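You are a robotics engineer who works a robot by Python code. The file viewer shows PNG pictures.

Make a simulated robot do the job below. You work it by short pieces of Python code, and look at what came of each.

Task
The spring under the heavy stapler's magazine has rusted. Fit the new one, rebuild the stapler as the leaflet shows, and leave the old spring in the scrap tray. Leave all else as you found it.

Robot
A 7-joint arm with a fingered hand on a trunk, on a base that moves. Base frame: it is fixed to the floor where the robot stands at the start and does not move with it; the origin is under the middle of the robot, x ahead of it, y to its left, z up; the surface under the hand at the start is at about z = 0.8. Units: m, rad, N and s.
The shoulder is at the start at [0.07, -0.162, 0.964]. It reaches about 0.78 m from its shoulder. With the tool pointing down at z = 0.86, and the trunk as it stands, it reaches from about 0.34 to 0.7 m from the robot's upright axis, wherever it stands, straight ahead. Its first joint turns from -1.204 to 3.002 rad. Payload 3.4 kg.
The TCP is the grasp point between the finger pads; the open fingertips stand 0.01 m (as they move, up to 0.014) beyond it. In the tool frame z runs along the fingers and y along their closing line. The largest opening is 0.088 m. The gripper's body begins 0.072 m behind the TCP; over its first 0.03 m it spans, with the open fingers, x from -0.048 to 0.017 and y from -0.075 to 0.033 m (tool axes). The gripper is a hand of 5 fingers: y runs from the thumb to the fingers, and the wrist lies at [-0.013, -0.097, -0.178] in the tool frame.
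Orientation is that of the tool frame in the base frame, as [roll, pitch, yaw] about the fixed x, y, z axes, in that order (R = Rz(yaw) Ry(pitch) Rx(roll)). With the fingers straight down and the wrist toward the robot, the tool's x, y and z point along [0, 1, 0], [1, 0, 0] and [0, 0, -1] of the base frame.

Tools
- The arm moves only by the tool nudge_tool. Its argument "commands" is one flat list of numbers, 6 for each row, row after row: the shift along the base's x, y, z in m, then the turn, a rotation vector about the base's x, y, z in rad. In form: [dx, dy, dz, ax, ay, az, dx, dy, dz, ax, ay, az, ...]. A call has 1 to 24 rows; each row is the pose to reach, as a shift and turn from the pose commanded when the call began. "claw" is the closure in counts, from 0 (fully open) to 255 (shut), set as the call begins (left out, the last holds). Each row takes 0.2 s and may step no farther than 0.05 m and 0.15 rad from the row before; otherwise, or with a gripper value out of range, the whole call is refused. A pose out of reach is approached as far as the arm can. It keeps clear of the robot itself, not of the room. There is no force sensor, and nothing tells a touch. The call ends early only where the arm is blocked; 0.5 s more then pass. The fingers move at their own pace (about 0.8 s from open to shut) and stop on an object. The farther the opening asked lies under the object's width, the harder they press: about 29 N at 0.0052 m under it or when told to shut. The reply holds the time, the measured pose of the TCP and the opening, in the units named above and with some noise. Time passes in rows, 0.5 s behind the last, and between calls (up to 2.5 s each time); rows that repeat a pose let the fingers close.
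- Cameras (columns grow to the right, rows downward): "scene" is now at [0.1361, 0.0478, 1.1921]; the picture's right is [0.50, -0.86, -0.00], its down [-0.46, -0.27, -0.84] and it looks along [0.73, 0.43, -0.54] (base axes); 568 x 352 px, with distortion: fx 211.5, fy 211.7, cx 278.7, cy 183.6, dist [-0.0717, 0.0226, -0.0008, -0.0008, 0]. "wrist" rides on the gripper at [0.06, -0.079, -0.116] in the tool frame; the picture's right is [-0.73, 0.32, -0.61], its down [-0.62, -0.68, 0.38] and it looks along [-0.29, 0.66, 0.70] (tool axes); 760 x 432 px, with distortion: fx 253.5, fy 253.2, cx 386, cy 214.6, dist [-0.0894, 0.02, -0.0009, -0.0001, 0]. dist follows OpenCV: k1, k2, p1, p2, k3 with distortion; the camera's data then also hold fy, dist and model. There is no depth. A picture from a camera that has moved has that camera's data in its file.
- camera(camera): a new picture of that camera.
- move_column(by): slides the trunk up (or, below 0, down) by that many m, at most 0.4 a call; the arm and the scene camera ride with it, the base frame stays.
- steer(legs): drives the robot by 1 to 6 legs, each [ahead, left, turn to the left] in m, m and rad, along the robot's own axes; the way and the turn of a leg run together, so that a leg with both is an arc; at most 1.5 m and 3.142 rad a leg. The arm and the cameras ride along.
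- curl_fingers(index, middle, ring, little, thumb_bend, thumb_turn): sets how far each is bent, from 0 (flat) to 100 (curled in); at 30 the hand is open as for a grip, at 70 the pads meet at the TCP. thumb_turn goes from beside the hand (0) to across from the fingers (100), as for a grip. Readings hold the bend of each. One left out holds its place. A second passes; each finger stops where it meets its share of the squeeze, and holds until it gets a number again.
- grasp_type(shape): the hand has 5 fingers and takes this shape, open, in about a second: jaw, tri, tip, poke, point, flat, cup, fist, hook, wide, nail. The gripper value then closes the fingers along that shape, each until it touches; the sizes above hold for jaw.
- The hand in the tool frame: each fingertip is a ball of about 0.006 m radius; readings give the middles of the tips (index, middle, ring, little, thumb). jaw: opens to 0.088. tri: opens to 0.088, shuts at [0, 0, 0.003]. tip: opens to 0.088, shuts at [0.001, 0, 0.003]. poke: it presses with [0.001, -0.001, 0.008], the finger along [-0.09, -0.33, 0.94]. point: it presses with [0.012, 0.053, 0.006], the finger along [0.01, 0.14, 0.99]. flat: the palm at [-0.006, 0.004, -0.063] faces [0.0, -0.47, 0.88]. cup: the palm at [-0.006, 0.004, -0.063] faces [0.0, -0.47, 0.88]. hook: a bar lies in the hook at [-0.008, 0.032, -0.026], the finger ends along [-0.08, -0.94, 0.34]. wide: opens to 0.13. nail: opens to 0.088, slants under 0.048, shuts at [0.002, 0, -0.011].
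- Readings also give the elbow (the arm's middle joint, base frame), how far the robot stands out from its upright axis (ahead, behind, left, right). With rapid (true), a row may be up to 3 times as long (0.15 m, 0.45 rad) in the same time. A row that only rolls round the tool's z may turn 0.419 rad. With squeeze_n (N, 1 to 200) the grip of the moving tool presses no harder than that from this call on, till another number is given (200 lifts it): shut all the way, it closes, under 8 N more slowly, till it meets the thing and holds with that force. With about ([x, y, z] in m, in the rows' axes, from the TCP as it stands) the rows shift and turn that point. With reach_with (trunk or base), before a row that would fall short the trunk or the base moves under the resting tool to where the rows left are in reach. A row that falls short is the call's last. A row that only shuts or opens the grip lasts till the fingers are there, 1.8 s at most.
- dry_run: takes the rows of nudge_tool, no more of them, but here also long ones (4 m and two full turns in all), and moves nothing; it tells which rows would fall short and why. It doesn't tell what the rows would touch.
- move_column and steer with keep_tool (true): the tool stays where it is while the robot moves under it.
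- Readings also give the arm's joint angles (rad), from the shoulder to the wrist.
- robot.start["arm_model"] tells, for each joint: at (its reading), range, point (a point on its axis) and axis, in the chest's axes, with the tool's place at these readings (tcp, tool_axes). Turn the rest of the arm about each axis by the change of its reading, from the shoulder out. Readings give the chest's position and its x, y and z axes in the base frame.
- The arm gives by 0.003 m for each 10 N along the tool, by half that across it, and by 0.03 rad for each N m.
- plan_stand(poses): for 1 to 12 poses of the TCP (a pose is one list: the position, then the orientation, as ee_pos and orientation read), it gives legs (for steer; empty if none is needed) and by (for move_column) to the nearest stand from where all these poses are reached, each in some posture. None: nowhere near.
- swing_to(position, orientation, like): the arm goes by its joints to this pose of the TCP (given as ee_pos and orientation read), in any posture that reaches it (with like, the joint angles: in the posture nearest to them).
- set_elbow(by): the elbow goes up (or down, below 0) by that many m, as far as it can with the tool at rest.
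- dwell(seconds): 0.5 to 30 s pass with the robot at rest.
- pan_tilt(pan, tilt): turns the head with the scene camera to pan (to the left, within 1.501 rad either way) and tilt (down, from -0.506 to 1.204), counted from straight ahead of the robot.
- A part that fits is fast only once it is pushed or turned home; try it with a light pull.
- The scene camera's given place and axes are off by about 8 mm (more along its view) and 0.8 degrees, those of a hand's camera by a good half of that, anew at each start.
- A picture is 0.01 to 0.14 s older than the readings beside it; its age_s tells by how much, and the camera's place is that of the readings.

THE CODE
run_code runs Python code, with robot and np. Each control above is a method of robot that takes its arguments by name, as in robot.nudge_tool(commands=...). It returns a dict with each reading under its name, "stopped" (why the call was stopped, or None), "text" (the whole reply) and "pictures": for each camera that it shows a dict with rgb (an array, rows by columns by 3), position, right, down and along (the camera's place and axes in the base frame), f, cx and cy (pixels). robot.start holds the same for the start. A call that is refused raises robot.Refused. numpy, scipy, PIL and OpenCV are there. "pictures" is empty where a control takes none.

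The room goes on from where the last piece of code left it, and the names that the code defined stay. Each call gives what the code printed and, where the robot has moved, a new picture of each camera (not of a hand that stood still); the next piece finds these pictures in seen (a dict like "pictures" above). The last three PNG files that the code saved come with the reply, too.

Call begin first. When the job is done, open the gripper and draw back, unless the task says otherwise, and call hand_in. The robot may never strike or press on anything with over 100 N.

Request:
begin()

```text
The code runs in /workdir/runs/start0.
time_s: 0.0
ee_pos: [0.583, -0.095, 0.9094]
orientation: [-3.14, 0.0, 1.569]
grip_width: 0.0875
shape: jaw
bend: [30.0, 30.0, 30.0, 30.0, 30.0, 97.0]
fingertips: [[0.0048, 0.0487, 0.0019], [-0.0089, 0.0503, 0.0041], [-0.0224, 0.05, 0.0001], [-0.0352, 0.0486, -0.0164], [-0.0001, -0.0502, 0.0014]]
joint angles: [1.836, 0.599, -1.532, 1.614, 1.248, -1.41, 1.035]
elbow: [0.3329, -0.3124, 1.0341]
trunk travel left (down, up): [-0.45, 0.49]
robot x, y, heading: [-0.0004, 0.0025, 0.003]
stands out: [0.647, 0.261, 0.261, 0.378]
chest position: [0.0009, -0.0009, 0.9631]
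chest axes: [[1.0, 0.0, -0.001], [0.0, 1.0, 0.0014], [0.001, -0.0014, 1.0]]
head pan, tilt: [0.527, 0.564]
at 0 s; pictures: scene, wrist
```

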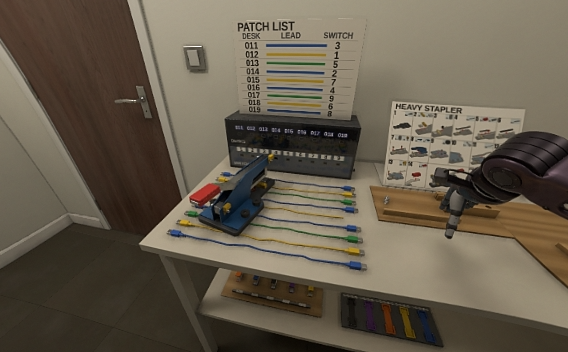

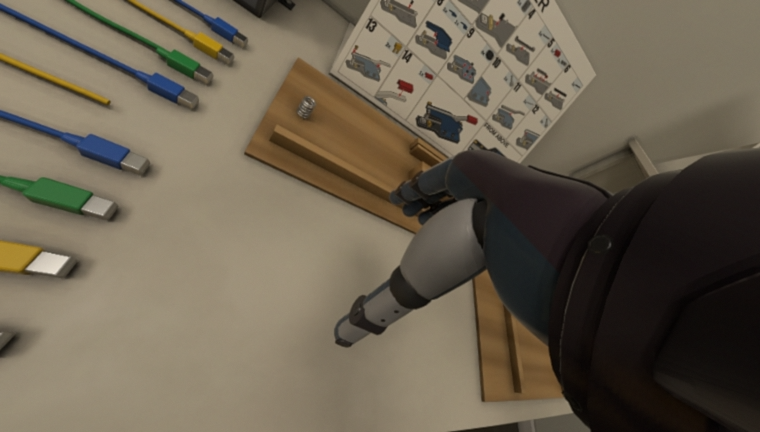

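```python
import numpy as np, cv2, json
from PIL import Image
print(robot.start.keys())
print(json.dumps(robot.start['arm_model'], default=str))
def save(p, name, scale=2, crop=None):
    im = p['rgb'] if isinstance(p, dict) else p
    if crop: im = im[crop[1]:crop[3], crop[0]:crop[2]]
    im = cv2.resize(im, None, fx=scale, fy=scale, interpolation=cv2.INTER_CUBIC)
    Image.fromarray(im).save(name)
r = robot.pan_tilt(pan=-0.3, tilt=0.6)
print(r['text'])
r = robot.camera(camera='scene')
p = r['pictures']['scene']
print({k:v for k,v in p.items() if k!='rgb'})
save(p,'a.png',2.5)
save(robot.start['pictures']['scene'],'b.png',4,crop=(150,90,400,300))
```

```text
dict_keys(['stopped', 'text', 'time_s', 'ee_pos', 'orientation', 'grip_width', 'shape', 'bend', 'fingertips', 'joint angles', 'elbow', 'trunk travel left (down, up)', 'robot x, y, heading', 'stands out', 'chest position', 'chest axes', 'head pan, tilt', 'pictures', 'arm_model'])
{"at": [1.83644, 0.59812, -1.53257, 1.61408, 1.24721, -1.41058, 1.03515], "range": [[-1.15192, 2.96706], [-0.40143, 2.56563], [-2.56563, 2.56563], [0.03491, 2.51327], [-2.86234, 2.86234], [-1.41372, 1.41372], [-3.00197, 3.00197]], "point": [[0.069, -0.0938, 0.0002], [0.069, -0.1603, 0.0003], [0.1429, -0.2125, 0.0206], [0.3305, -0.3106, 0.0731], [0.3954, -0.2546, 0.0941], [0.4838, -0.1038, 0.1251], [0.5169, -0.1039, 0.0812]], "axis": [[0.0, -1.0, 0.0014], [0.2636, -0.0013, -0.9646], [0.7972, -0.5627, 0.2186], [-0.2842, -0.0303, 0.9583], [0.4977, 0.8496, 0.1744], [0.6866, -0.5088, 0.5193], [0.6026, -0.0013, -0.798]], "slides": [false, false, false, false, false, false, false], "tcp": [0.5808, -0.0915, -0.0527], "tool_axes": [[-0.0007, 1.0, -0.0022], [1.0, 0.0007, 0.001], [0.001, -0.0022, -1.0]]}
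time_s: 1.6
ee_pos: [0.5834, -0.095, 0.9097]
orientation: [-3.14, -0.002, 1.569]
grip_width: 0.0875
shape: jaw
bend: [30.0, 30.0, 30.0, 30.0, 30.0, 97.0]
fingertips: [[0.0048, 0.0487, 0.0019], [-0.0089, 0.0503, 0.0041], [-0.0224, 0.05, 0.0001], [-0.0352, 0.0486, -0.0164], [-0.0001, -0.0502, 0.0014]]
joint angles: [1.836, 0.597, -1.532, 1.611, 1.25, -1.41, 1.033]
elbow: [0.3329, -0.3124, 1.0341]
trunk travel left (down, up): [-0.45, 0.49]
robot x, y, heading: [-0.0004, 0.0025, 0.003]
stands out: [0.647, 0.261, 0.261, 0.378]
chest position: [0.0009, -0.001, 0.9631]
chest axes: [[1.0, 0.0, -0.001], [0.0, 1.0, 0.0014], [0.001, -0.0014, 1.0]]
head pan, tilt: [-0.298, 0.6]
{'position': array([ 0.1439, -0.0303,  1.1884]), 'right': array([-0.2942, -0.9557, -0.0011]), 'down': array([-0.5408,  0.1674, -0.8243]), 'along': array([ 0.788 , -0.2419, -0.5662]), 'f': 211.5, 'cx': 278.7, 'cy': 183.6, 'fy': 211.7, 'dist': array([-0.0717,  0.0226, -0.0008, -0.0008,  0.    ]), 'model': 'radial', 'age_s': 0.02}
at 2 s; pictures: scene, wrist, a.png, b.png
```

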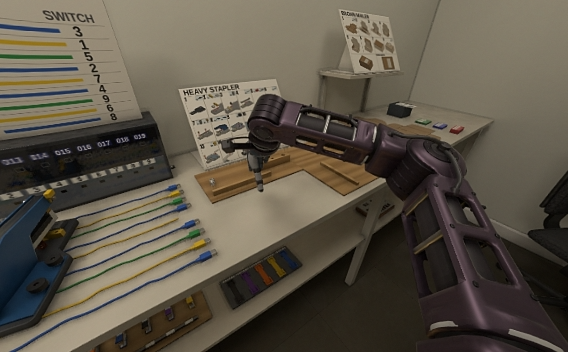

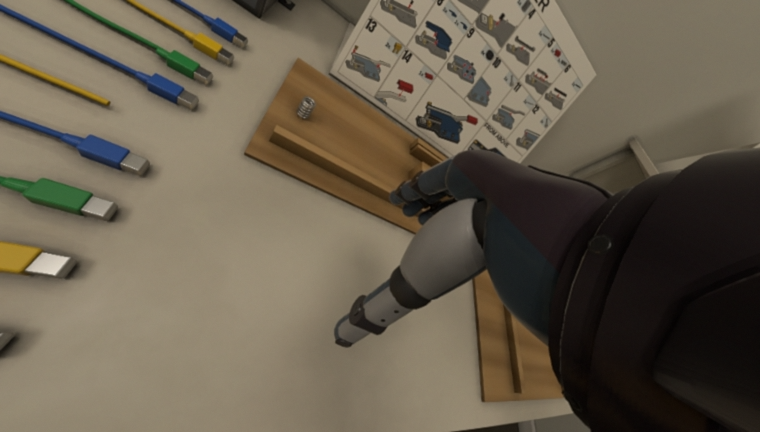

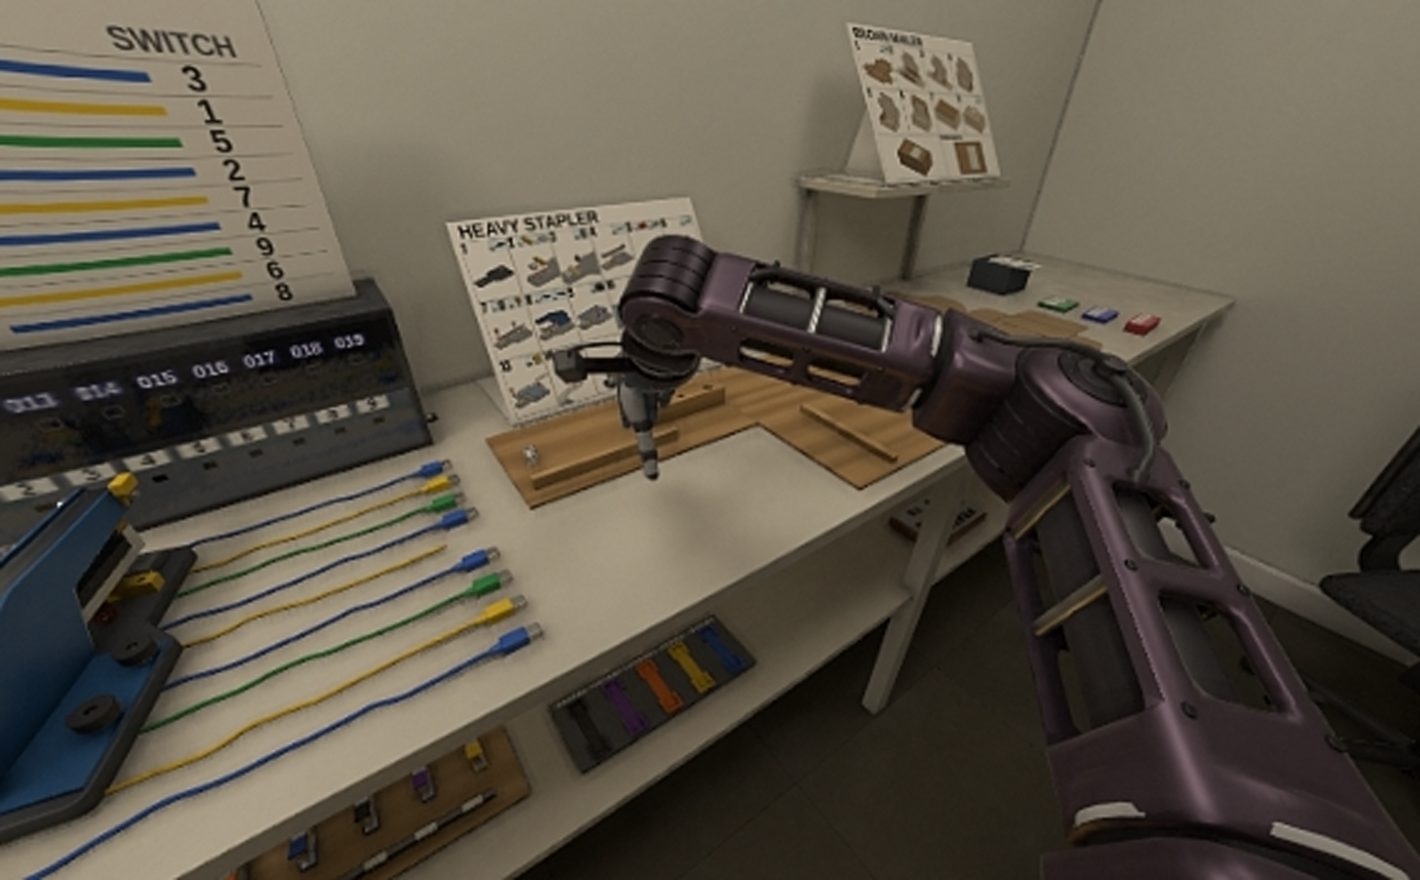

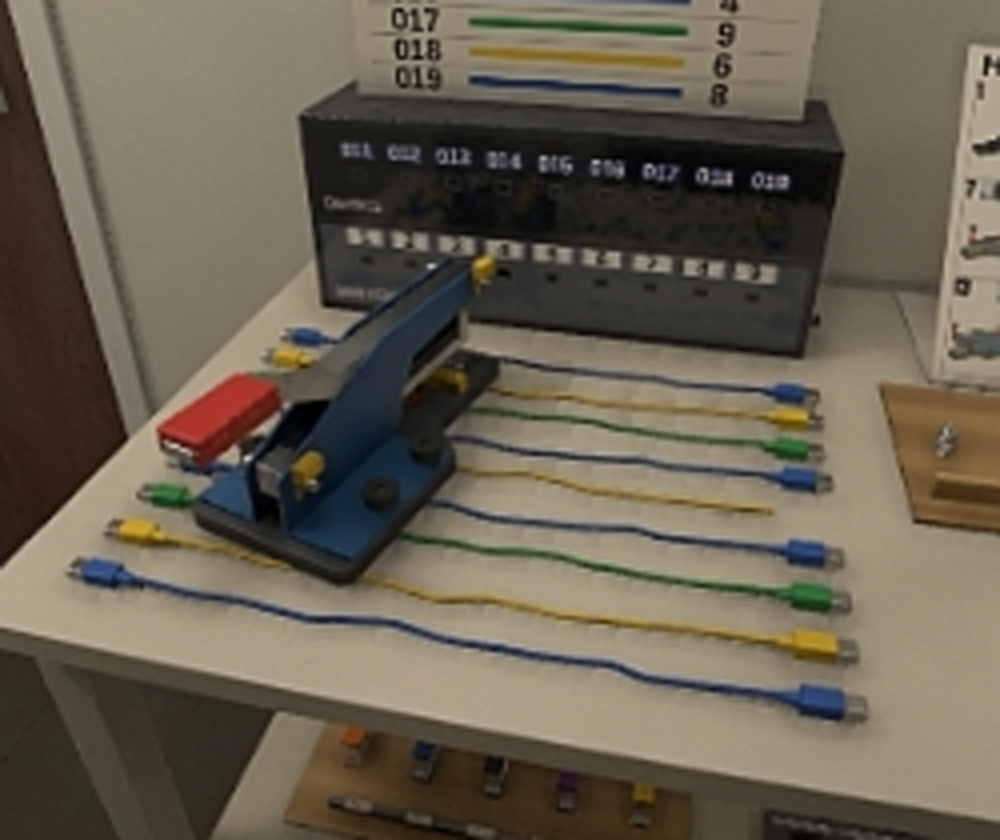

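```python
from scipy.spatial.transform import Rotation as Rot
import pickle, os, time
np.set_printoptions(precision=4, suppress=True, linewidth=160)
def Kd(p):
    return np.array([[p['f'],0,p['cx']],[0,p['fy'],p['cy']],[0,0,1.]]), np.array(p['dist'],float)
def camR(p):
    M = np.array([p['right'],p['down'],p['along']],float).T
    u,s,vt=np.linalg.svd(M); return u@vt
def ray(p,uv):
    K,d=Kd(p)
    n=cv2.undistortPointsIter(np.array([[uv]],float),K,d,None,None,(cv2.TERM_CRITERIA_COUNT|cv2.TERM_CRITERIA_EPS,100,1e-10))[0,0]
    v=camR(p)@np.array([n[0],n[1],1.]); return np.array(p['position'],float), v/np.linalg.norm(v)
def hit(p,uv,z):
    o,v=ray(p,uv); return o+v*(z-o[2])/v[2]
def proj(p,X):
    X=np.atleast_2d(np.array(X,float)); K,d=Kd(p)
    Xc=(X-np.array(p['position']))@camR(p)
    return cv2.projectPoints(Xc,np.zeros(3),np.zeros(3),K,d)[0][:,0]
def tri(obs):
    A=np.zeros((3,3));b=np.zeros(3)
    for p,uv in obs:
        o,v=ray(p,uv);M=np.eye(3)-np.outer(v,v);A+=M;b+=M@o
    X=np.linalg.solve(A,b)
    return X,[np.round(proj(p,X)[0]-uv,1) for p,uv in obs]
s0=robot.start['pictures']['scene']; w0=robot.start['pictures']['wrist']; s1=p
print('spring',tri([(s0,(386.5,200)),(w0,(306,107)),(s1,(212,182))]))
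print('board corner',tri([(s0,(378.5,220.5)),(w0,(245,153)),(s1,(212.5,202.5))]))
print('board corner2',tri([(s0,(370,186)),(w0,(298,59)),(s1,(194,175))]))
print('leaflet BL',tri([(s0,(382.5,185)),(w0,(330,73)),(s1,(205,169.5))]))
print('leaflet TL',tri([(s0,(392,101)),(s1,(178,89))]))
print('leaflet TR',tri([(s0,(525,108)),(s1,(276,79)),(w0,(596,75))]))
for uv in [(236,235),(198,219),(275,181),(264,204)]: print(hit(s0,uv,0.81))
print(hit(s0,(139,247),0.8),hit(s1,(100,326),0.8),hit(s1,(380,186),0.8))
```

```text
spring (array([0.7409, 0.0192, 0.8149]), [array([ 0.7, -1.2]), array([1.9, 9.9]), array([-3.1, -0.5])])
board corner (array([0.6556, 0.0252, 0.796 ]), [array([ 0.8, -1.1]), array([4.9, 9.5]), array([-3.5,  0.3])])
board corner2 (array([0.8008, 0.0756, 0.8143]), [array([ 1.6, -1.2]), array([-0.2,  7.4]), array([-2.7, -0.1])])
leaflet BL (array([0.8276, 0.0393, 0.8146]), [array([ 1.5, -1.1]), array([-0.1,  7.2]), array([-2.7, -0.2])])
leaflet TL (array([1.1483, 0.0961, 1.0268]), [array([ 0.2, -0.4]), array([0.1, 0.5])])
leaflet TR (array([ 1.1231, -0.3052,  1.0534]), [array([ 1.8, -0.6]), array([-3.1, -1.2]), array([-1.1,  7.1])])
[0.4009 0.3242 0.81  ]
[0.3936 0.4506 0.81  ]
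[0.665  0.3716 0.81  ]
[0.5388 0.3332 0.81  ]
[0.2555 0.5073 0.8   ] [0.368  0.2159 0.8   ] [ 0.5741 -0.5058  0.8   ]
at 2 s; pictures: none, as the robot has not moved
```

```python
AM=robot.start['arm_model']
q0=np.array(AM['at']); QR=np.array(AM['range']); JP=np.array(AM['point']); JA=np.array(AM['axis']); JA=JA/np.linalg.norm(JA,axis=1)[:,None]
T0p=np.array(AM['tcp']); T0R=np.array(AM['tool_axes']).T
def fk(q,full=False):
    R=np.eye(3);t=np.zeros(3);pts=[];axs=[]
    for i in range(7):
        pts.append(R@JP[i]+t);axs.append(R@JA[i])
        Ri=Rot.from_rotvec(JA[i]*(q[i]-q0[i])).as_matrix()
        t=R@(JP[i]-Ri@JP[i])+t;R=R@Ri
    if full: return R@T0p+t,R@T0R,np.array(pts),np.array(axs)
    return R@T0p+t,R@T0R
last=robot.start
def upd(r):
    global last
    if 'ee_pos' in r: last=r
    return r
def P(r=None): return np.array((r or last)['ee_pos'],float)
def RM(r=None): return Rot.from_euler('xyz',(r or last)['orientation']).as_matrix()
def st(r=None):
    r=r or last
    print('t',r['time_s'],'pos',r['ee_pos'],'ori',r['orientation'],'w',r['grip_width'],'q',r['joint angles'],'base',r['robot x, y, heading'],'chest z',r['chest position'][2],'stopped',r['stopped'])
SH=[]
def shot(cam='wrist'):
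    r=upd(robot.camera(camera=cam)); p=dict(r['pictures'][cam]); p['cam']=cam
    for k in ['ee_pos','orientation','robot x, y, heading','joint angles','chest position','head pan, tilt','fingertips','time_s']: p[k]=r.get(k)
    SH.append(p); p['id']=len(SH)-1
    return p
r=upd(robot.move_column(by=0.2)); print(r['text'])
r=upd(robot.pan_tilt(pan=0.0,tilt=0.75))
a=shot('scene'); b=shot('wrist'); print(a['id'],b['id'], b['ee_pos'])
save(a,'a.png',2.5); save(b,'b.png',2)
```

```text
time_s: 4.5
ee_pos: [0.5835, -0.0953, 1.1085]
orientation: [-3.14, -0.002, 1.569]
grip_width: 0.0875
shape: jaw
bend: [30.0, 30.0, 30.0, 30.0, 30.0, 97.0]
fingertips: [[0.0048, 0.0487, 0.0019], [-0.0089, 0.0503, 0.0041], [-0.0224, 0.05, 0.0001], [-0.0352, 0.0486, -0.0164], [-0.0001, -0.0502, 0.0014]]
joint angles: [1.845, 0.599, -1.539, 1.613, 1.255, -1.407, 1.035]
elbow: [0.3312, -0.3136, 1.2348]
trunk travel left (down, up): [-0.65, 0.29]
robot x, y, heading: [-0.0004, 0.0025, 0.003]
stands out: [0.647, 0.261, 0.261, 0.378]
chest position: [-0.0002, -0.0014, 1.1608]
chest axes: [[1.0, 0.0, -0.0012], [0.0, 1.0, 0.0015], [0.0012, -0.0015, 1.0]]
head pan, tilt: [-0.298, 0.6]
0 1 None
at 6 s; pictures: scene, wrist, a.png, b.png
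```

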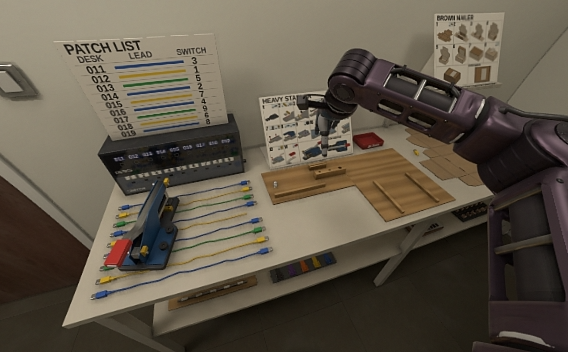

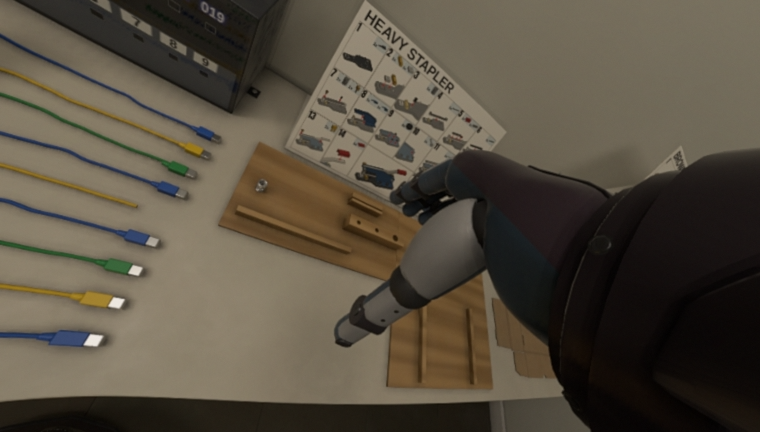

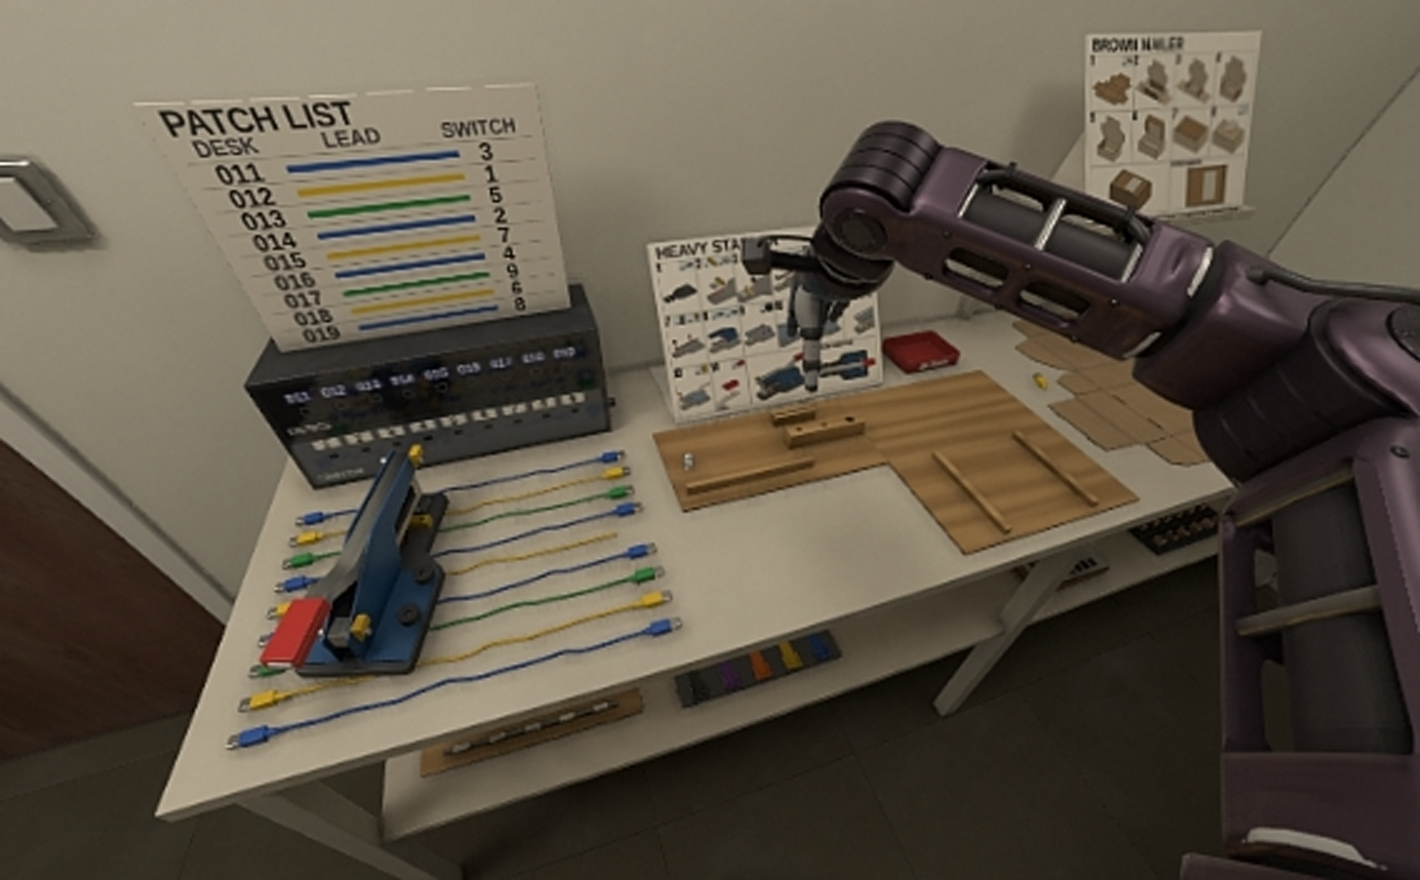

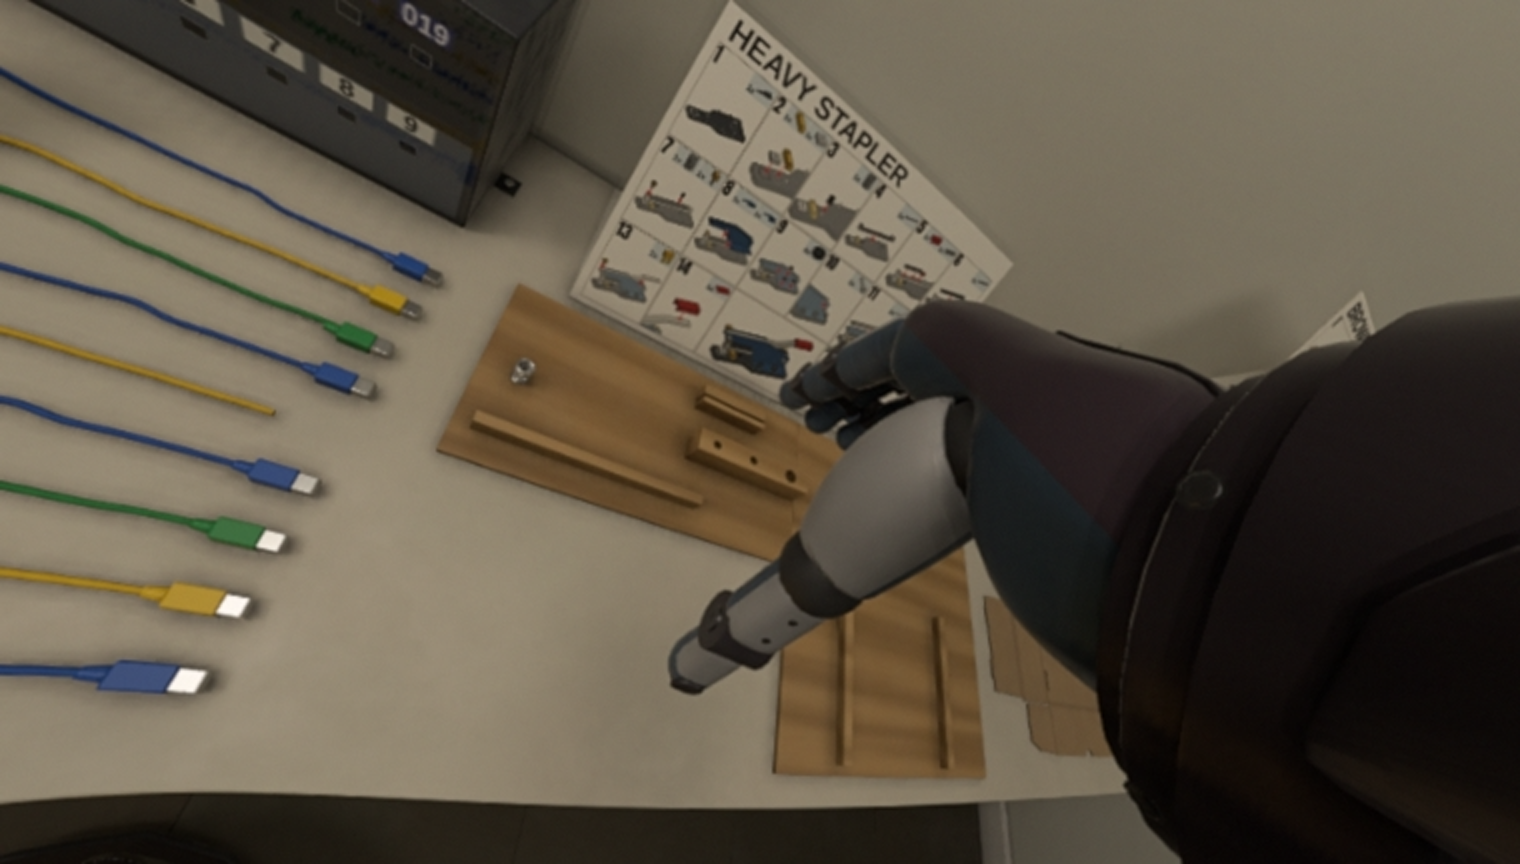

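```python
def shot(cam='wrist'):
    r=robot.camera(camera=cam); p=dict(r['pictures'][cam]); p['cam']=cam
    for k in ['ee_pos','orientation','robot x, y, heading','joint angles','chest position','head pan, tilt','fingertips','time_s']: p[k]=last.get(k)
    SH.append(p); p['id']=len(SH)-1
    return p
print(robot.camera(camera='wrist').keys())
for nm,obs in dict(
 BL=[(w0,(330,73)),(b,(285.5,148)),(a,(271,169)),(s0,(382.5,185))],
 TL=[(b,(366,0.5)),(a,(258.5,97)),(s0,(392,101)),(s1,(178,89))],
 TR=[(b,(507,132)),(w0,(596,75)),(s0,(525,108)),(s1,(276,79))],
 BR=[(a,(353.5,153.5))],
 sp=[(w0,(306,107)),(b,(261.5,185.5))],
 c1=[(w0,(245,153)),(b,(219,225))],
 c2=[(w0,(298,59)),(b,(260,142.5))],
 c3=[(w0,(482,401)),(b,(387.5,386))],
 ).items():
    if len(obs)>1: print(nm,tri(obs))
print(hit(a,(353.5,153.5),0.81))
for uv in [(63,327),(200,277),(480,200)]: print('edge',hit(a,uv,0.8))
for uv in [(2,402),(200,400),(500,401)]: print('edge w',hit(b,uv,0.8))
print('tray',hit(a,(369,141),0.81))
```

```text
dict_keys(['stopped', 'text', 'taken', 'pictures'])
BL (array([0.8541, 0.0443, 0.8014]), [array([1.7, 5.6]), array([0.5, 5.1]), array([-2.7, -1.2]), array([-0. , -1.8])])
TL (array([0.9921, 0.0851, 1.0564]), [array([ 0.8, 10.6]), array([-1.3, -0.5]), array([ 1.5, -1.6]), array([-2.9, -0.7])])
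TR (array([ 1.1564, -0.3146,  1.0521]), [array([0.1, 3.3]), array([-3.7,  6. ]), array([ 1.4, -1.8]), array([-3.1, -2. ])])
sp (array([0.7523, 0.0294, 0.8144]), [array([-0., -0.]), array([0., 0.])])
c1 (array([0.659 , 0.0342, 0.7985]), [array([0.2, 0.1]), array([-0.1, -0. ])])
c2 (array([0.8339, 0.0917, 0.7999]), [array([0.2, 0.1]), array([-0.1, -0.1])])
c3 (array([ 0.5839, -0.3631,  0.7944]), [array([-0. , -0.8]), array([-0.1,  0.6])])
[ 0.9502 -0.3487  0.81  ]
edge [0.256  0.5111 0.8   ]
edge [0.3815 0.2143 0.8   ]
edge [ 0.6624 -0.7735  0.8   ]
edge w [0.4154 0.0507 0.8   ]
edge w [ 0.4633 -0.0937  0.8   ]
edge w [ 0.6715 -0.7129  0.8   ]
tray [ 1.061  -0.4582  0.81  ]
at 6 s; pictures: none, as the robot has not moved
```

```python
TH=np.radians(18.5)
RT=Rot.from_euler('z',TH).as_matrix()
def W(t): return RT@np.array(t,float)      # table -> base
def T(w): return RT.T@np.array(w,float)    # base -> table
CMD=[P(),RM()]
def sync(): CMD[0]=P(); CMD[1]=RM()
def rows_for(wps,step=0.035,astep=0.11,start=None):
    p0,R0=start or CMD; out=[]; pp,Rp=p0,R0
    for (p,R) in wps:
        p=np.array(p,float); rv=Rot.from_matrix(R@Rp.T).as_rotvec()
        n=max(1,int(np.ceil(max(np.linalg.norm(p-pp)/step,np.linalg.norm(rv)/astep)-1e-6)))
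        for i in range(1,n+1):
            out.append((pp+(p-pp)*i/n,Rot.from_rotvec(rv*i/n).as_matrix()@Rp))
        pp,Rp=p,R
    return out
def enc(rows,start=None):
    p0,R0=start or CMD; c=[]
    for p,R in rows: c+=list(p-p0)+list(Rot.from_matrix(R@R0.T).as_rotvec())
    return [float(x) for x in c]
def path(wps,step=0.035,astep=0.11,hold=0,quiet=False,**kw):
    rows=rows_for(wps,step,astep); rows+= [rows[-1]]*hold
    for i in range(0,len(rows),24):
        ch=rows[i:i+24]
        r=upd(robot.nudge_tool(commands=enc(ch),**kw))
        kw.pop('claw',None)
        if r['stopped']:
            print('STOPPED:',r['stopped']); print(r['text']); sync(); return r
        CMD[0],CMD[1]=ch[-1]
    e=P()-CMD[0]; ea=Rot.from_matrix(RM()@CMD[1].T).as_rotvec()
    if not quiet: print('at T',T(P()),'err mm(T)',np.round(T(e)*1000,1),'ang',np.round(T(ea),3),'w',r['grip_width'],'q',r['joint angles'])
    return r
def go(p=None,R=None,**kw):
    return path([(CMD[0] if p is None else W(p), CMD[1] if R is None else RT@R)],**kw)
def rel(d,**kw): return path([(CMD[0]+W(d),CMD[1])],**kw)
def dry(p,R):
    r=robot.dry_run(commands=enc([(W(p),RT@R)])); print(r['text']); return r
r=upd(robot.steer(legs=[[0,0,0.32],[0.08,-0.12,0]])); sync(); print(r['text'])
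r=upd(robot.pan_tilt(pan=0.0,tilt=0.75))
a=shot('scene'); save(a,'a.png',2.5)
```

```text
time_s: 8.6
ee_pos: [0.6984, 0.0079, 1.109]
orientation: [-3.14, -0.003, 1.889]
grip_width: 0.0875
shape: jaw
bend: [30.0, 30.0, 30.0, 30.0, 30.0, 97.0]
fingertips: [[0.0048, 0.0487, 0.0019], [-0.0089, 0.0503, 0.0041], [-0.0224, 0.05, 0.0001], [-0.0352, 0.0486, -0.0164], [-0.0001, -0.0502, 0.0014]]
joint angles: [1.845, 0.597, -1.539, 1.611, 1.257, -1.408, 1.035]
elbow: [0.5262, -0.2781, 1.2372]
trunk travel left (down, up): [-0.648, 0.292]
robot x, y, heading: [0.1187, -0.0848, 0.32]
stands out: [0.646, 0.261, 0.261, 0.377]
chest position: [0.1149, -0.0881, 1.1615]
chest axes: [[0.949, 0.3154, -0.0009], [-0.3154, 0.949, 0.0011], [0.0012, -0.0007, 1.0]]
head pan, tilt: [0.002, 0.749]
at 10 s; pictures: scene, wrist, a.png
```

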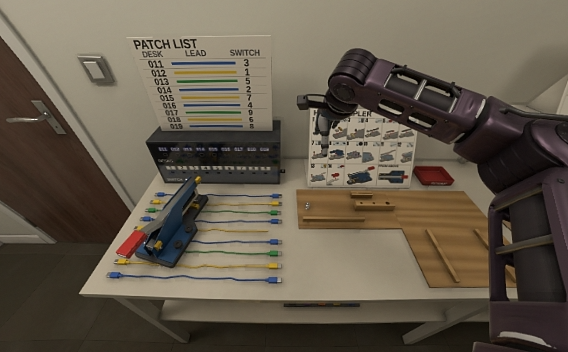

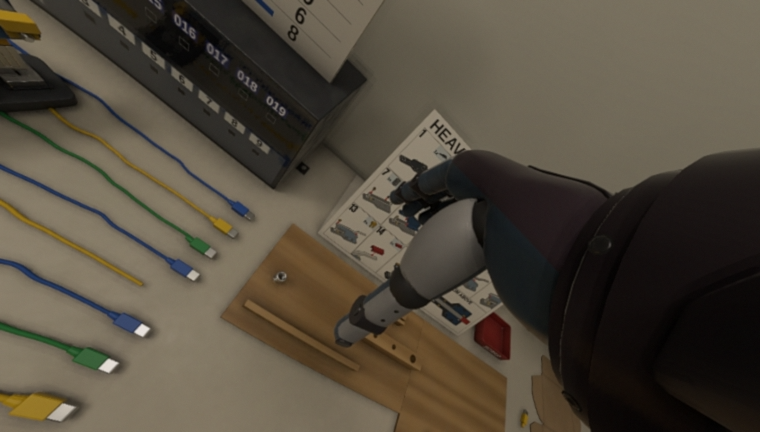

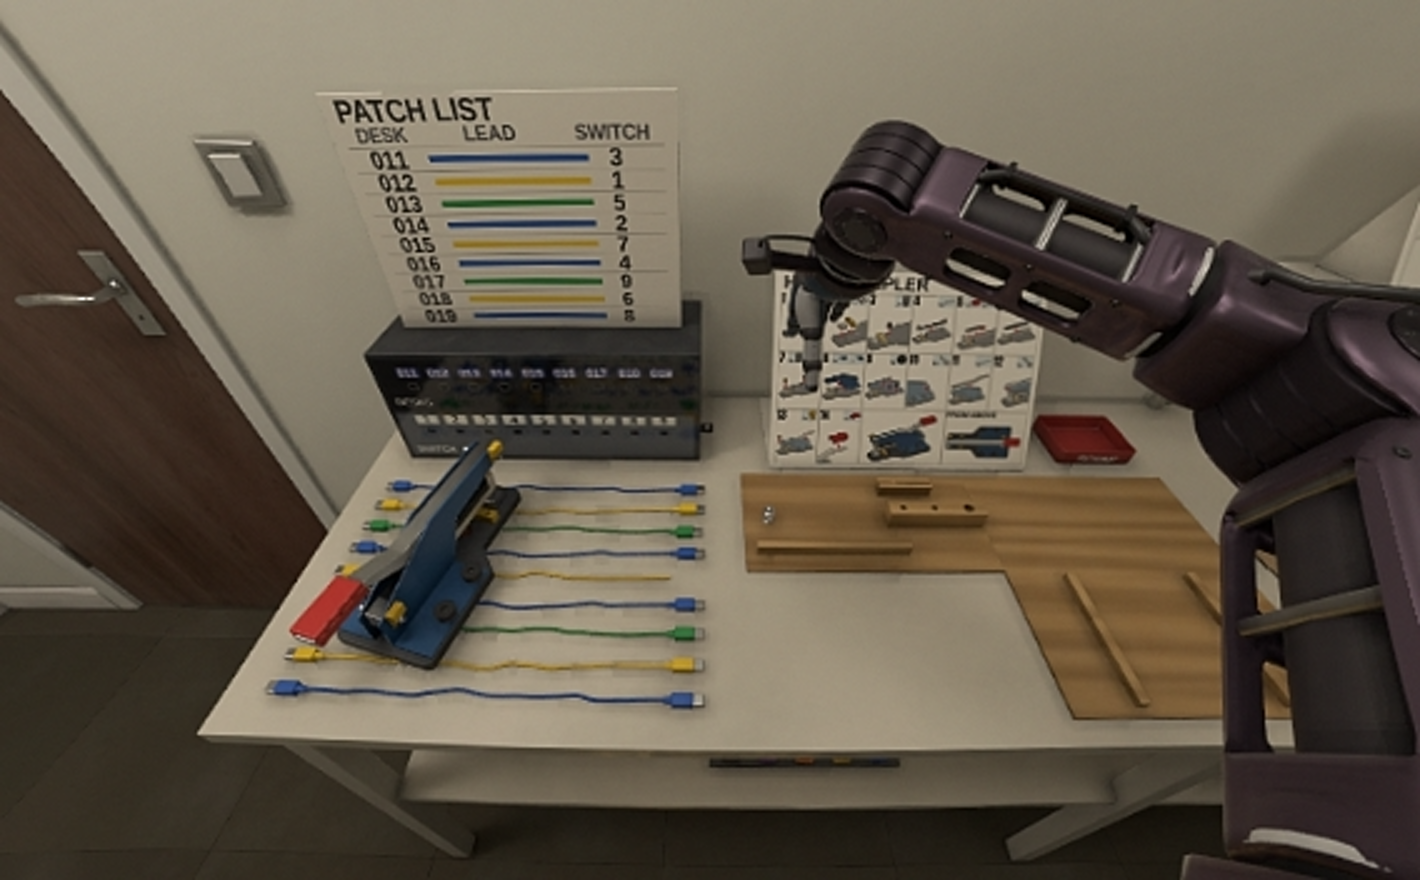

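```python
w2=shot('wrist')
def triT(obs):
    X,e=tri(obs); return T(X),e
print('TL',triT([(b,(366,0.5)),(w2,(435,110))]))
print('BL',triT([(b,(285.5,148)),(w2,(317,234)),(w0,(330,73))]))
print('TR',triT([(b,(507,132)),(w0,(596,75))]))
print('BR',T(hit(w2,(458,341),0.803)))
CAMP=np.array([0.06,-0.079,-0.116])
CAMR=RM(w2).T@camR(w2); print(CAMR.T, RM(w2).T@(w2['position']-P(w2)))
CAMP=RM(w2).T@(w2['position']-P(w2))
from scipy.optimize import least_squares
def chest(r=None):
    r=r or last; return np.array(r['chest position']),np.array(r['chest axes']).T
def ik(p,R,qi=None,ch=None,wq=0.003):
    cp,cR=ch or chest(); qi=np.array(last['joint angles'] if qi is None else qi,float)
    pl=cR.T@(p-cp); Rl=cR.T@R
    lo,hi=QR[:,0]+0.03,QR[:,1]-0.03
    def f(q):
        a,B=fk(q); return np.r_[(a-pl)*5,Rot.from_matrix(B@Rl.T).as_rotvec(),wq*(q-qi)]
    s=least_squares(f,np.clip(qi,lo+1e-3,hi-1e-3),bounds=(lo,hi))
    return s.x,np.linalg.norm(s.fun[:3])/5,np.linalg.norm(s.fun[3:6])
cp,cR=chest(); a_,B_=fk(last['joint angles']); print(cp+cR@a_,P())
def lookpose(campos,target,roll=0.0,uv=(386,214.6)):
    # T frame; camera at campos, target appears at pixel uv; roll 0 = picture upright
    d=np.array(target,float)-campos; d/=np.linalg.norm(d)
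    rt=np.cross(d,[0,0,1.]); rt/=np.linalg.norm(rt); dn=np.cross(d,rt)
    Rc=np.array([rt,dn,d]).T@Rot.from_euler('z',roll).as_matrix()
    v=np.array([(uv[0]-386)/253.5,(uv[1]-214.6)/253.2,1]); v/=np.linalg.norm(v)
    ax=np.cross(v,[0,0,1.]); 
    if np.linalg.norm(ax)>1e-9: Rc=Rc@Rot.from_rotvec(ax/np.linalg.norm(ax)*np.arccos(v[2])).as_matrix()
    R=Rc@CAMR.T
    return np.array(campos)-R@CAMP,R
```

```text
TL (array([ 0.9898, -0.225 ,  1.0603]), [array([-0.7,  0.2]), array([ 0.7, -0. ])])
BL (array([ 0.8319, -0.2232,  0.8031]), [array([-0.8,  0.5]), array([ 1., -0.]), array([-0.1, -0.4])])
TR (array([ 0.9853, -0.6463,  1.0612]), [array([0.1, 0.1]), array([-0.1, -0.2])])
BR [ 0.8225 -0.6426  0.803 ]
[[-0.723   0.3253 -0.6095]
 [-0.6273 -0.6787  0.3819]
 [-0.2895  0.6584  0.6948]] [ 0.0591 -0.0791 -0.1171]
[0.6951 0.0074 1.1099] [0.6989 0.0075 1.1089]
at 10 s; pictures: none, as the robot has not moved
```

```python
LO=np.array([0.83,-0.224,0.803]); LX=np.array([0,-1.,0]); LY=np.array([0.158,0,0.257]); LH=np.linalg.norm(LY); LY/=LH; LN=np.cross(LX,LY); print(LN,LH)
HP=np.array([[x,y,z] for x in(-0.048,0.02) for y in(-0.057,0.062) for z in(0.012,-0.1)]+[[0.06,-0.079,-0.116]])
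def clear(p,R):
    X=p+HP@R.T
    return ((X-LO)@LN).min(), X[:,2].min()-0.8
for (lx,ly) in [(0.07,0.2),(0.21,0.2),(0.35,0.2),(0.07,0.07),(0.21,0.07),(0.35,0.07)]:
    tg=LO+LX*lx+LY*ly
    for roll in [0.3,0.6,0.9,1.2,1.5]:
        p_,R_=lookpose(tg+LN*0.17,tg,roll,uv=(220,200))
        q,ep,ea=ik(W(p_),RT@R_)
        print(lx,ly,roll,p_,np.round(clear(p_,R_),3),q.round(2),round(ep,4),round(ea,3))
```

```text
[-0.8519  0.      0.5237] 0.3016836091006603
0.07 0.2 0.3 [ 0.8673 -0.3595  0.9476] [0.004 0.1  ] [ 1.4   0.35 -1.57  0.55  0.69 -0.64  1.84] 0.0 0.0
0.07 0.2 0.6 [ 0.8585 -0.3397  0.9333] [0.004 0.087] [ 1.36  0.36 -1.5   0.64  0.7  -0.73  2.1 ] 0.0 0.0
0.07 0.2 0.9 [ 0.8532 -0.3157  0.9246] [0.004 0.063] [ 1.33  0.34 -1.44  0.68  0.73 -0.8   2.34] 0.0 0.0
0.07 0.2 1.2 [ 0.8518 -0.2899  0.9224] [0.004 0.051] [ 1.32  0.31 -1.38  0.68  0.79 -0.83  2.56] 0.0 0.0
0.07 0.2 1.5 [ 0.8544 -0.2643  0.9267] [0.004 0.05 ] [ 1.31  0.26 -1.34  0.65  0.86 -0.83  2.77] 0.0 0.0
0.21 0.2 0.3 [ 0.8673 -0.4995  0.9476] [0.004 0.1  ] [ 1.37  0.41 -1.39  0.2   1.13 -0.38  1.14] 0.0176 0.037
0.21 0.2 0.6 [ 0.8585 -0.4797  0.9333] [0.004 0.087] [ 1.36  0.39 -1.41  0.2   1.2  -0.46  1.4 ] 0.0106 0.024
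0.21 0.2 0.9 [ 0.8532 -0.4557  0.9246] [0.004 0.063] [ 1.35  0.37 -1.41  0.2   1.27 -0.54  1.63] 0.005 0.012
0.21 0.2 1.2 [ 0.8518 -0.4299  0.9224] [0.004 0.051] [ 1.35  0.34 -1.39  0.2   1.33 -0.61  1.86] 0.0013 0.003
0.21 0.2 1.5 [ 0.8544 -0.4043  0.9267] [0.004 0.05 ] [ 1.36  0.34 -1.36  0.27  1.35 -0.67  2.15] 0.0 0.0
0.35 0.2 0.3 [ 0.8673 -0.6395  0.9476] [0.004 0.1  ] [ 1.31  0.59 -1.04  0.2   1.13 -0.31  0.8 ] 0.0669 0.134
0.35 0.2 0.6 [ 0.8585 -0.6197  0.9333] [0.004 0.087] [ 1.31  0.58 -1.14  0.2   1.22 -0.38  1.09] 0.0569 0.123
0.35 0.2 0.9 [ 0.8532 -0.5957  0.9246] [0.004 0.063] [ 1.31  0.56 -1.2   0.2   1.32 -0.46  1.35] 0.0477 0.111
0.35 0.2 1.2 [ 0.8518 -0.5699  0.9224] [0.004 0.051] [ 1.31  0.54 -1.23  0.2   1.41 -0.53  1.59] 0.0402 0.101
0.35 0.2 1.5 [ 0.8544 -0.5443  0.9267] [0.004 0.05 ] [ 1.32  0.51 -1.11  0.2   1.38 -0.62  1.82] 0.035 0.093
0.07 0.07 0.3 [ 0.7992 -0.3595  0.8369] [ 0.004 -0.01 ] [ 1.09  0.54 -1.39  0.98  0.2  -0.76  2.2 ] 0.0 0.0
0.07 0.07 0.6 [ 0.7904 -0.3397  0.8226] [ 0.004 -0.024] [ 1.04  0.51 -1.32  1.    0.26 -0.81  2.4 ] 0.0 0.0
0.07 0.07 0.9 [ 0.7851 -0.3157  0.8139] [ 0.004 -0.047] [ 0.99  0.48 -1.25  1.01  0.32 -0.84  2.59] 0.0 0.0
0.07 0.07 1.2 [ 0.7837 -0.2899  0.8116] [ 0.004 -0.06 ] [ 0.96  0.43 -1.16  1.02  0.37 -0.87  2.78] 0.0 0.0
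0.07 0.07 1.5 [ 0.7864 -0.2643  0.816 ] [ 0.004 -0.061] [ 0.93  0.38 -1.07  1.01  0.41 -0.88  2.96] 0.0 0.0
0.21 0.07 0.3 [ 0.7992 -0.4995  0.8369] [ 0.004 -0.01 ] [ 1.08  0.61 -1.27  0.59  0.54 -0.36  1.72] 0.0 0.0
0.21 0.07 0.6 [ 0.7904 -0.4797  0.8226] [ 0.004 -0.024] [ 1.04  0.63 -1.24  0.69  0.57 -0.46  1.98] 0.0 0.0
0.21 0.07 0.9 [ 0.7851 -0.4557  0.8139] [ 0.004 -0.047] [ 1.    0.63 -1.2   0.77  0.63 -0.54  2.21] 0.0 0.0
0.21 0.07 1.2 [ 0.7837 -0.4299  0.8116] [ 0.004 -0.06 ] [ 0.98  0.61 -1.15  0.83  0.7  -0.6   2.42] 0.0 0.0
0.21 0.07 1.5 [ 0.7864 -0.4043  0.816 ] [ 0.004 -0.061] [ 0.97  0.59 -1.09  0.87  0.77 -0.65  2.63] 0.0 0.0
0.35 0.07 0.3 [ 0.7992 -0.6395  0.8369] [ 0.004 -0.01 ] [ 1.1   0.62 -1.06  0.2   1.53 -0.19  0.49] 0.0443 0.081
0.35 0.07 0.6 [ 0.7904 -0.6197  0.8226] [ 0.004 -0.024] [ 1.09  0.61 -1.12  0.2   1.51 -0.25  0.85] 0.036 0.07
0.35 0.07 0.9 [ 0.7851 -0.5957  0.8139] [ 0.004 -0.047] [ 1.08  0.59 -1.12  0.2   1.53 -0.33  1.13] 0.0276 0.058
0.35 0.07 1.2 [ 0.7837 -0.5699  0.8116] [ 0.004 -0.06 ] [ 1.08  0.56 -1.11  0.2   1.57 -0.42  1.37] 0.0199 0.045
0.35 0.07 1.5 [ 0.7864 -0.5443  0.816 ] [ 0.004 -0.061] [ 1.1   0.54 -1.09  0.2   1.61 -0.5   1.6 ] 0.0137 0.033
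at 10 s; pictures: none, as the robot has not moved
```

```python
r=upd(robot.steer(legs=[[0.0,-0.13,0]])); sync()
r=upd(robot.grasp_type(shape='fist')); print(r['fingertips'])
HP=np.array([[x,y,z] for x in(-0.048,0.023) for y in(-0.044,0.035) for z in(-0.01,-0.1)]+[[0.06,-0.079,-0.116]])
def rectleaf(p,x0,x1,y0,y1,ppm=5000):
    xs=np.arange(x0,x1,1/ppm); ys=np.arange(y1,y0,-1/ppm)
    gx,gy=np.meshgrid(xs,ys); X=LO+gx[...,None]*LX+gy[...,None]*LY
    uv=proj(p,X.reshape(-1,3)@RT.T).reshape(len(ys),len(xs),2).astype(np.float32)
    return cv2.remap(p['rgb'],uv[...,0],uv[...,1],cv2.INTER_CUBIC)
tg=LO+LX*0.07+LY*0.22
p_,R_=lookpose(tg+LN*0.18,tg,0.3,uv=(220,200)); print(p_,clear(p_,R_))
dry(p_,R_)
go([0.70,-0.40,1.08]); go([0.72,-0.38,1.05],R_)
go(p_,R_)
c=shot(); save(c,'a.png',2); Image.fromarray(rectleaf(c,-0.02,0.24,0.1,0.32)).save('b.png')
```

```text
[[0.0053, -0.0048, -0.0475], [-0.0081, -0.0073, -0.043], [-0.0212, -0.0099, -0.0478], [-0.0317, -0.0096, -0.0501], [0.0179, 0.0177, -0.0164]]
[ 0.8692 -0.3595  0.9699] (np.float64(0.044528978177211645), np.float64(0.14171698058599747))
every row is in reach
fingertips at the last pose, as now bent (base frame): [[0.913, -0.078, 1.01], [0.908, -0.084, 0.999], [0.899, -0.094, 0.994], [0.893, -0.101, 0.99], [0.951, -0.07, 0.997]]
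at T [ 0.6975 -0.4028  1.0796] err mm(T) [-2.5 -2.8 -0.4] ang [0. 0. 0.] w 0.0807 q [1.854, 0.674, -1.679, 1.482, 1.306, -1.218, 0.869]
at T [ 0.7181 -0.3794  1.0507] err mm(T) [-1.9  0.6  0.7] ang [-0.001  0.002 -0.001] w 0.0807 q [1.847, 0.611, -1.936, 1.773, 0.712, -1.335, 2.505]
at T [ 0.8671 -0.36    0.9709] err mm(T) [-2.2 -0.5  1. ] ang [-0.     0.003 -0.   ] w 0.0807 q [1.522, 0.127, -1.873, 0.607, 0.803, -0.815, 2.114]
at 19 s; pictures: scene, wrist, a.png, b.png
```

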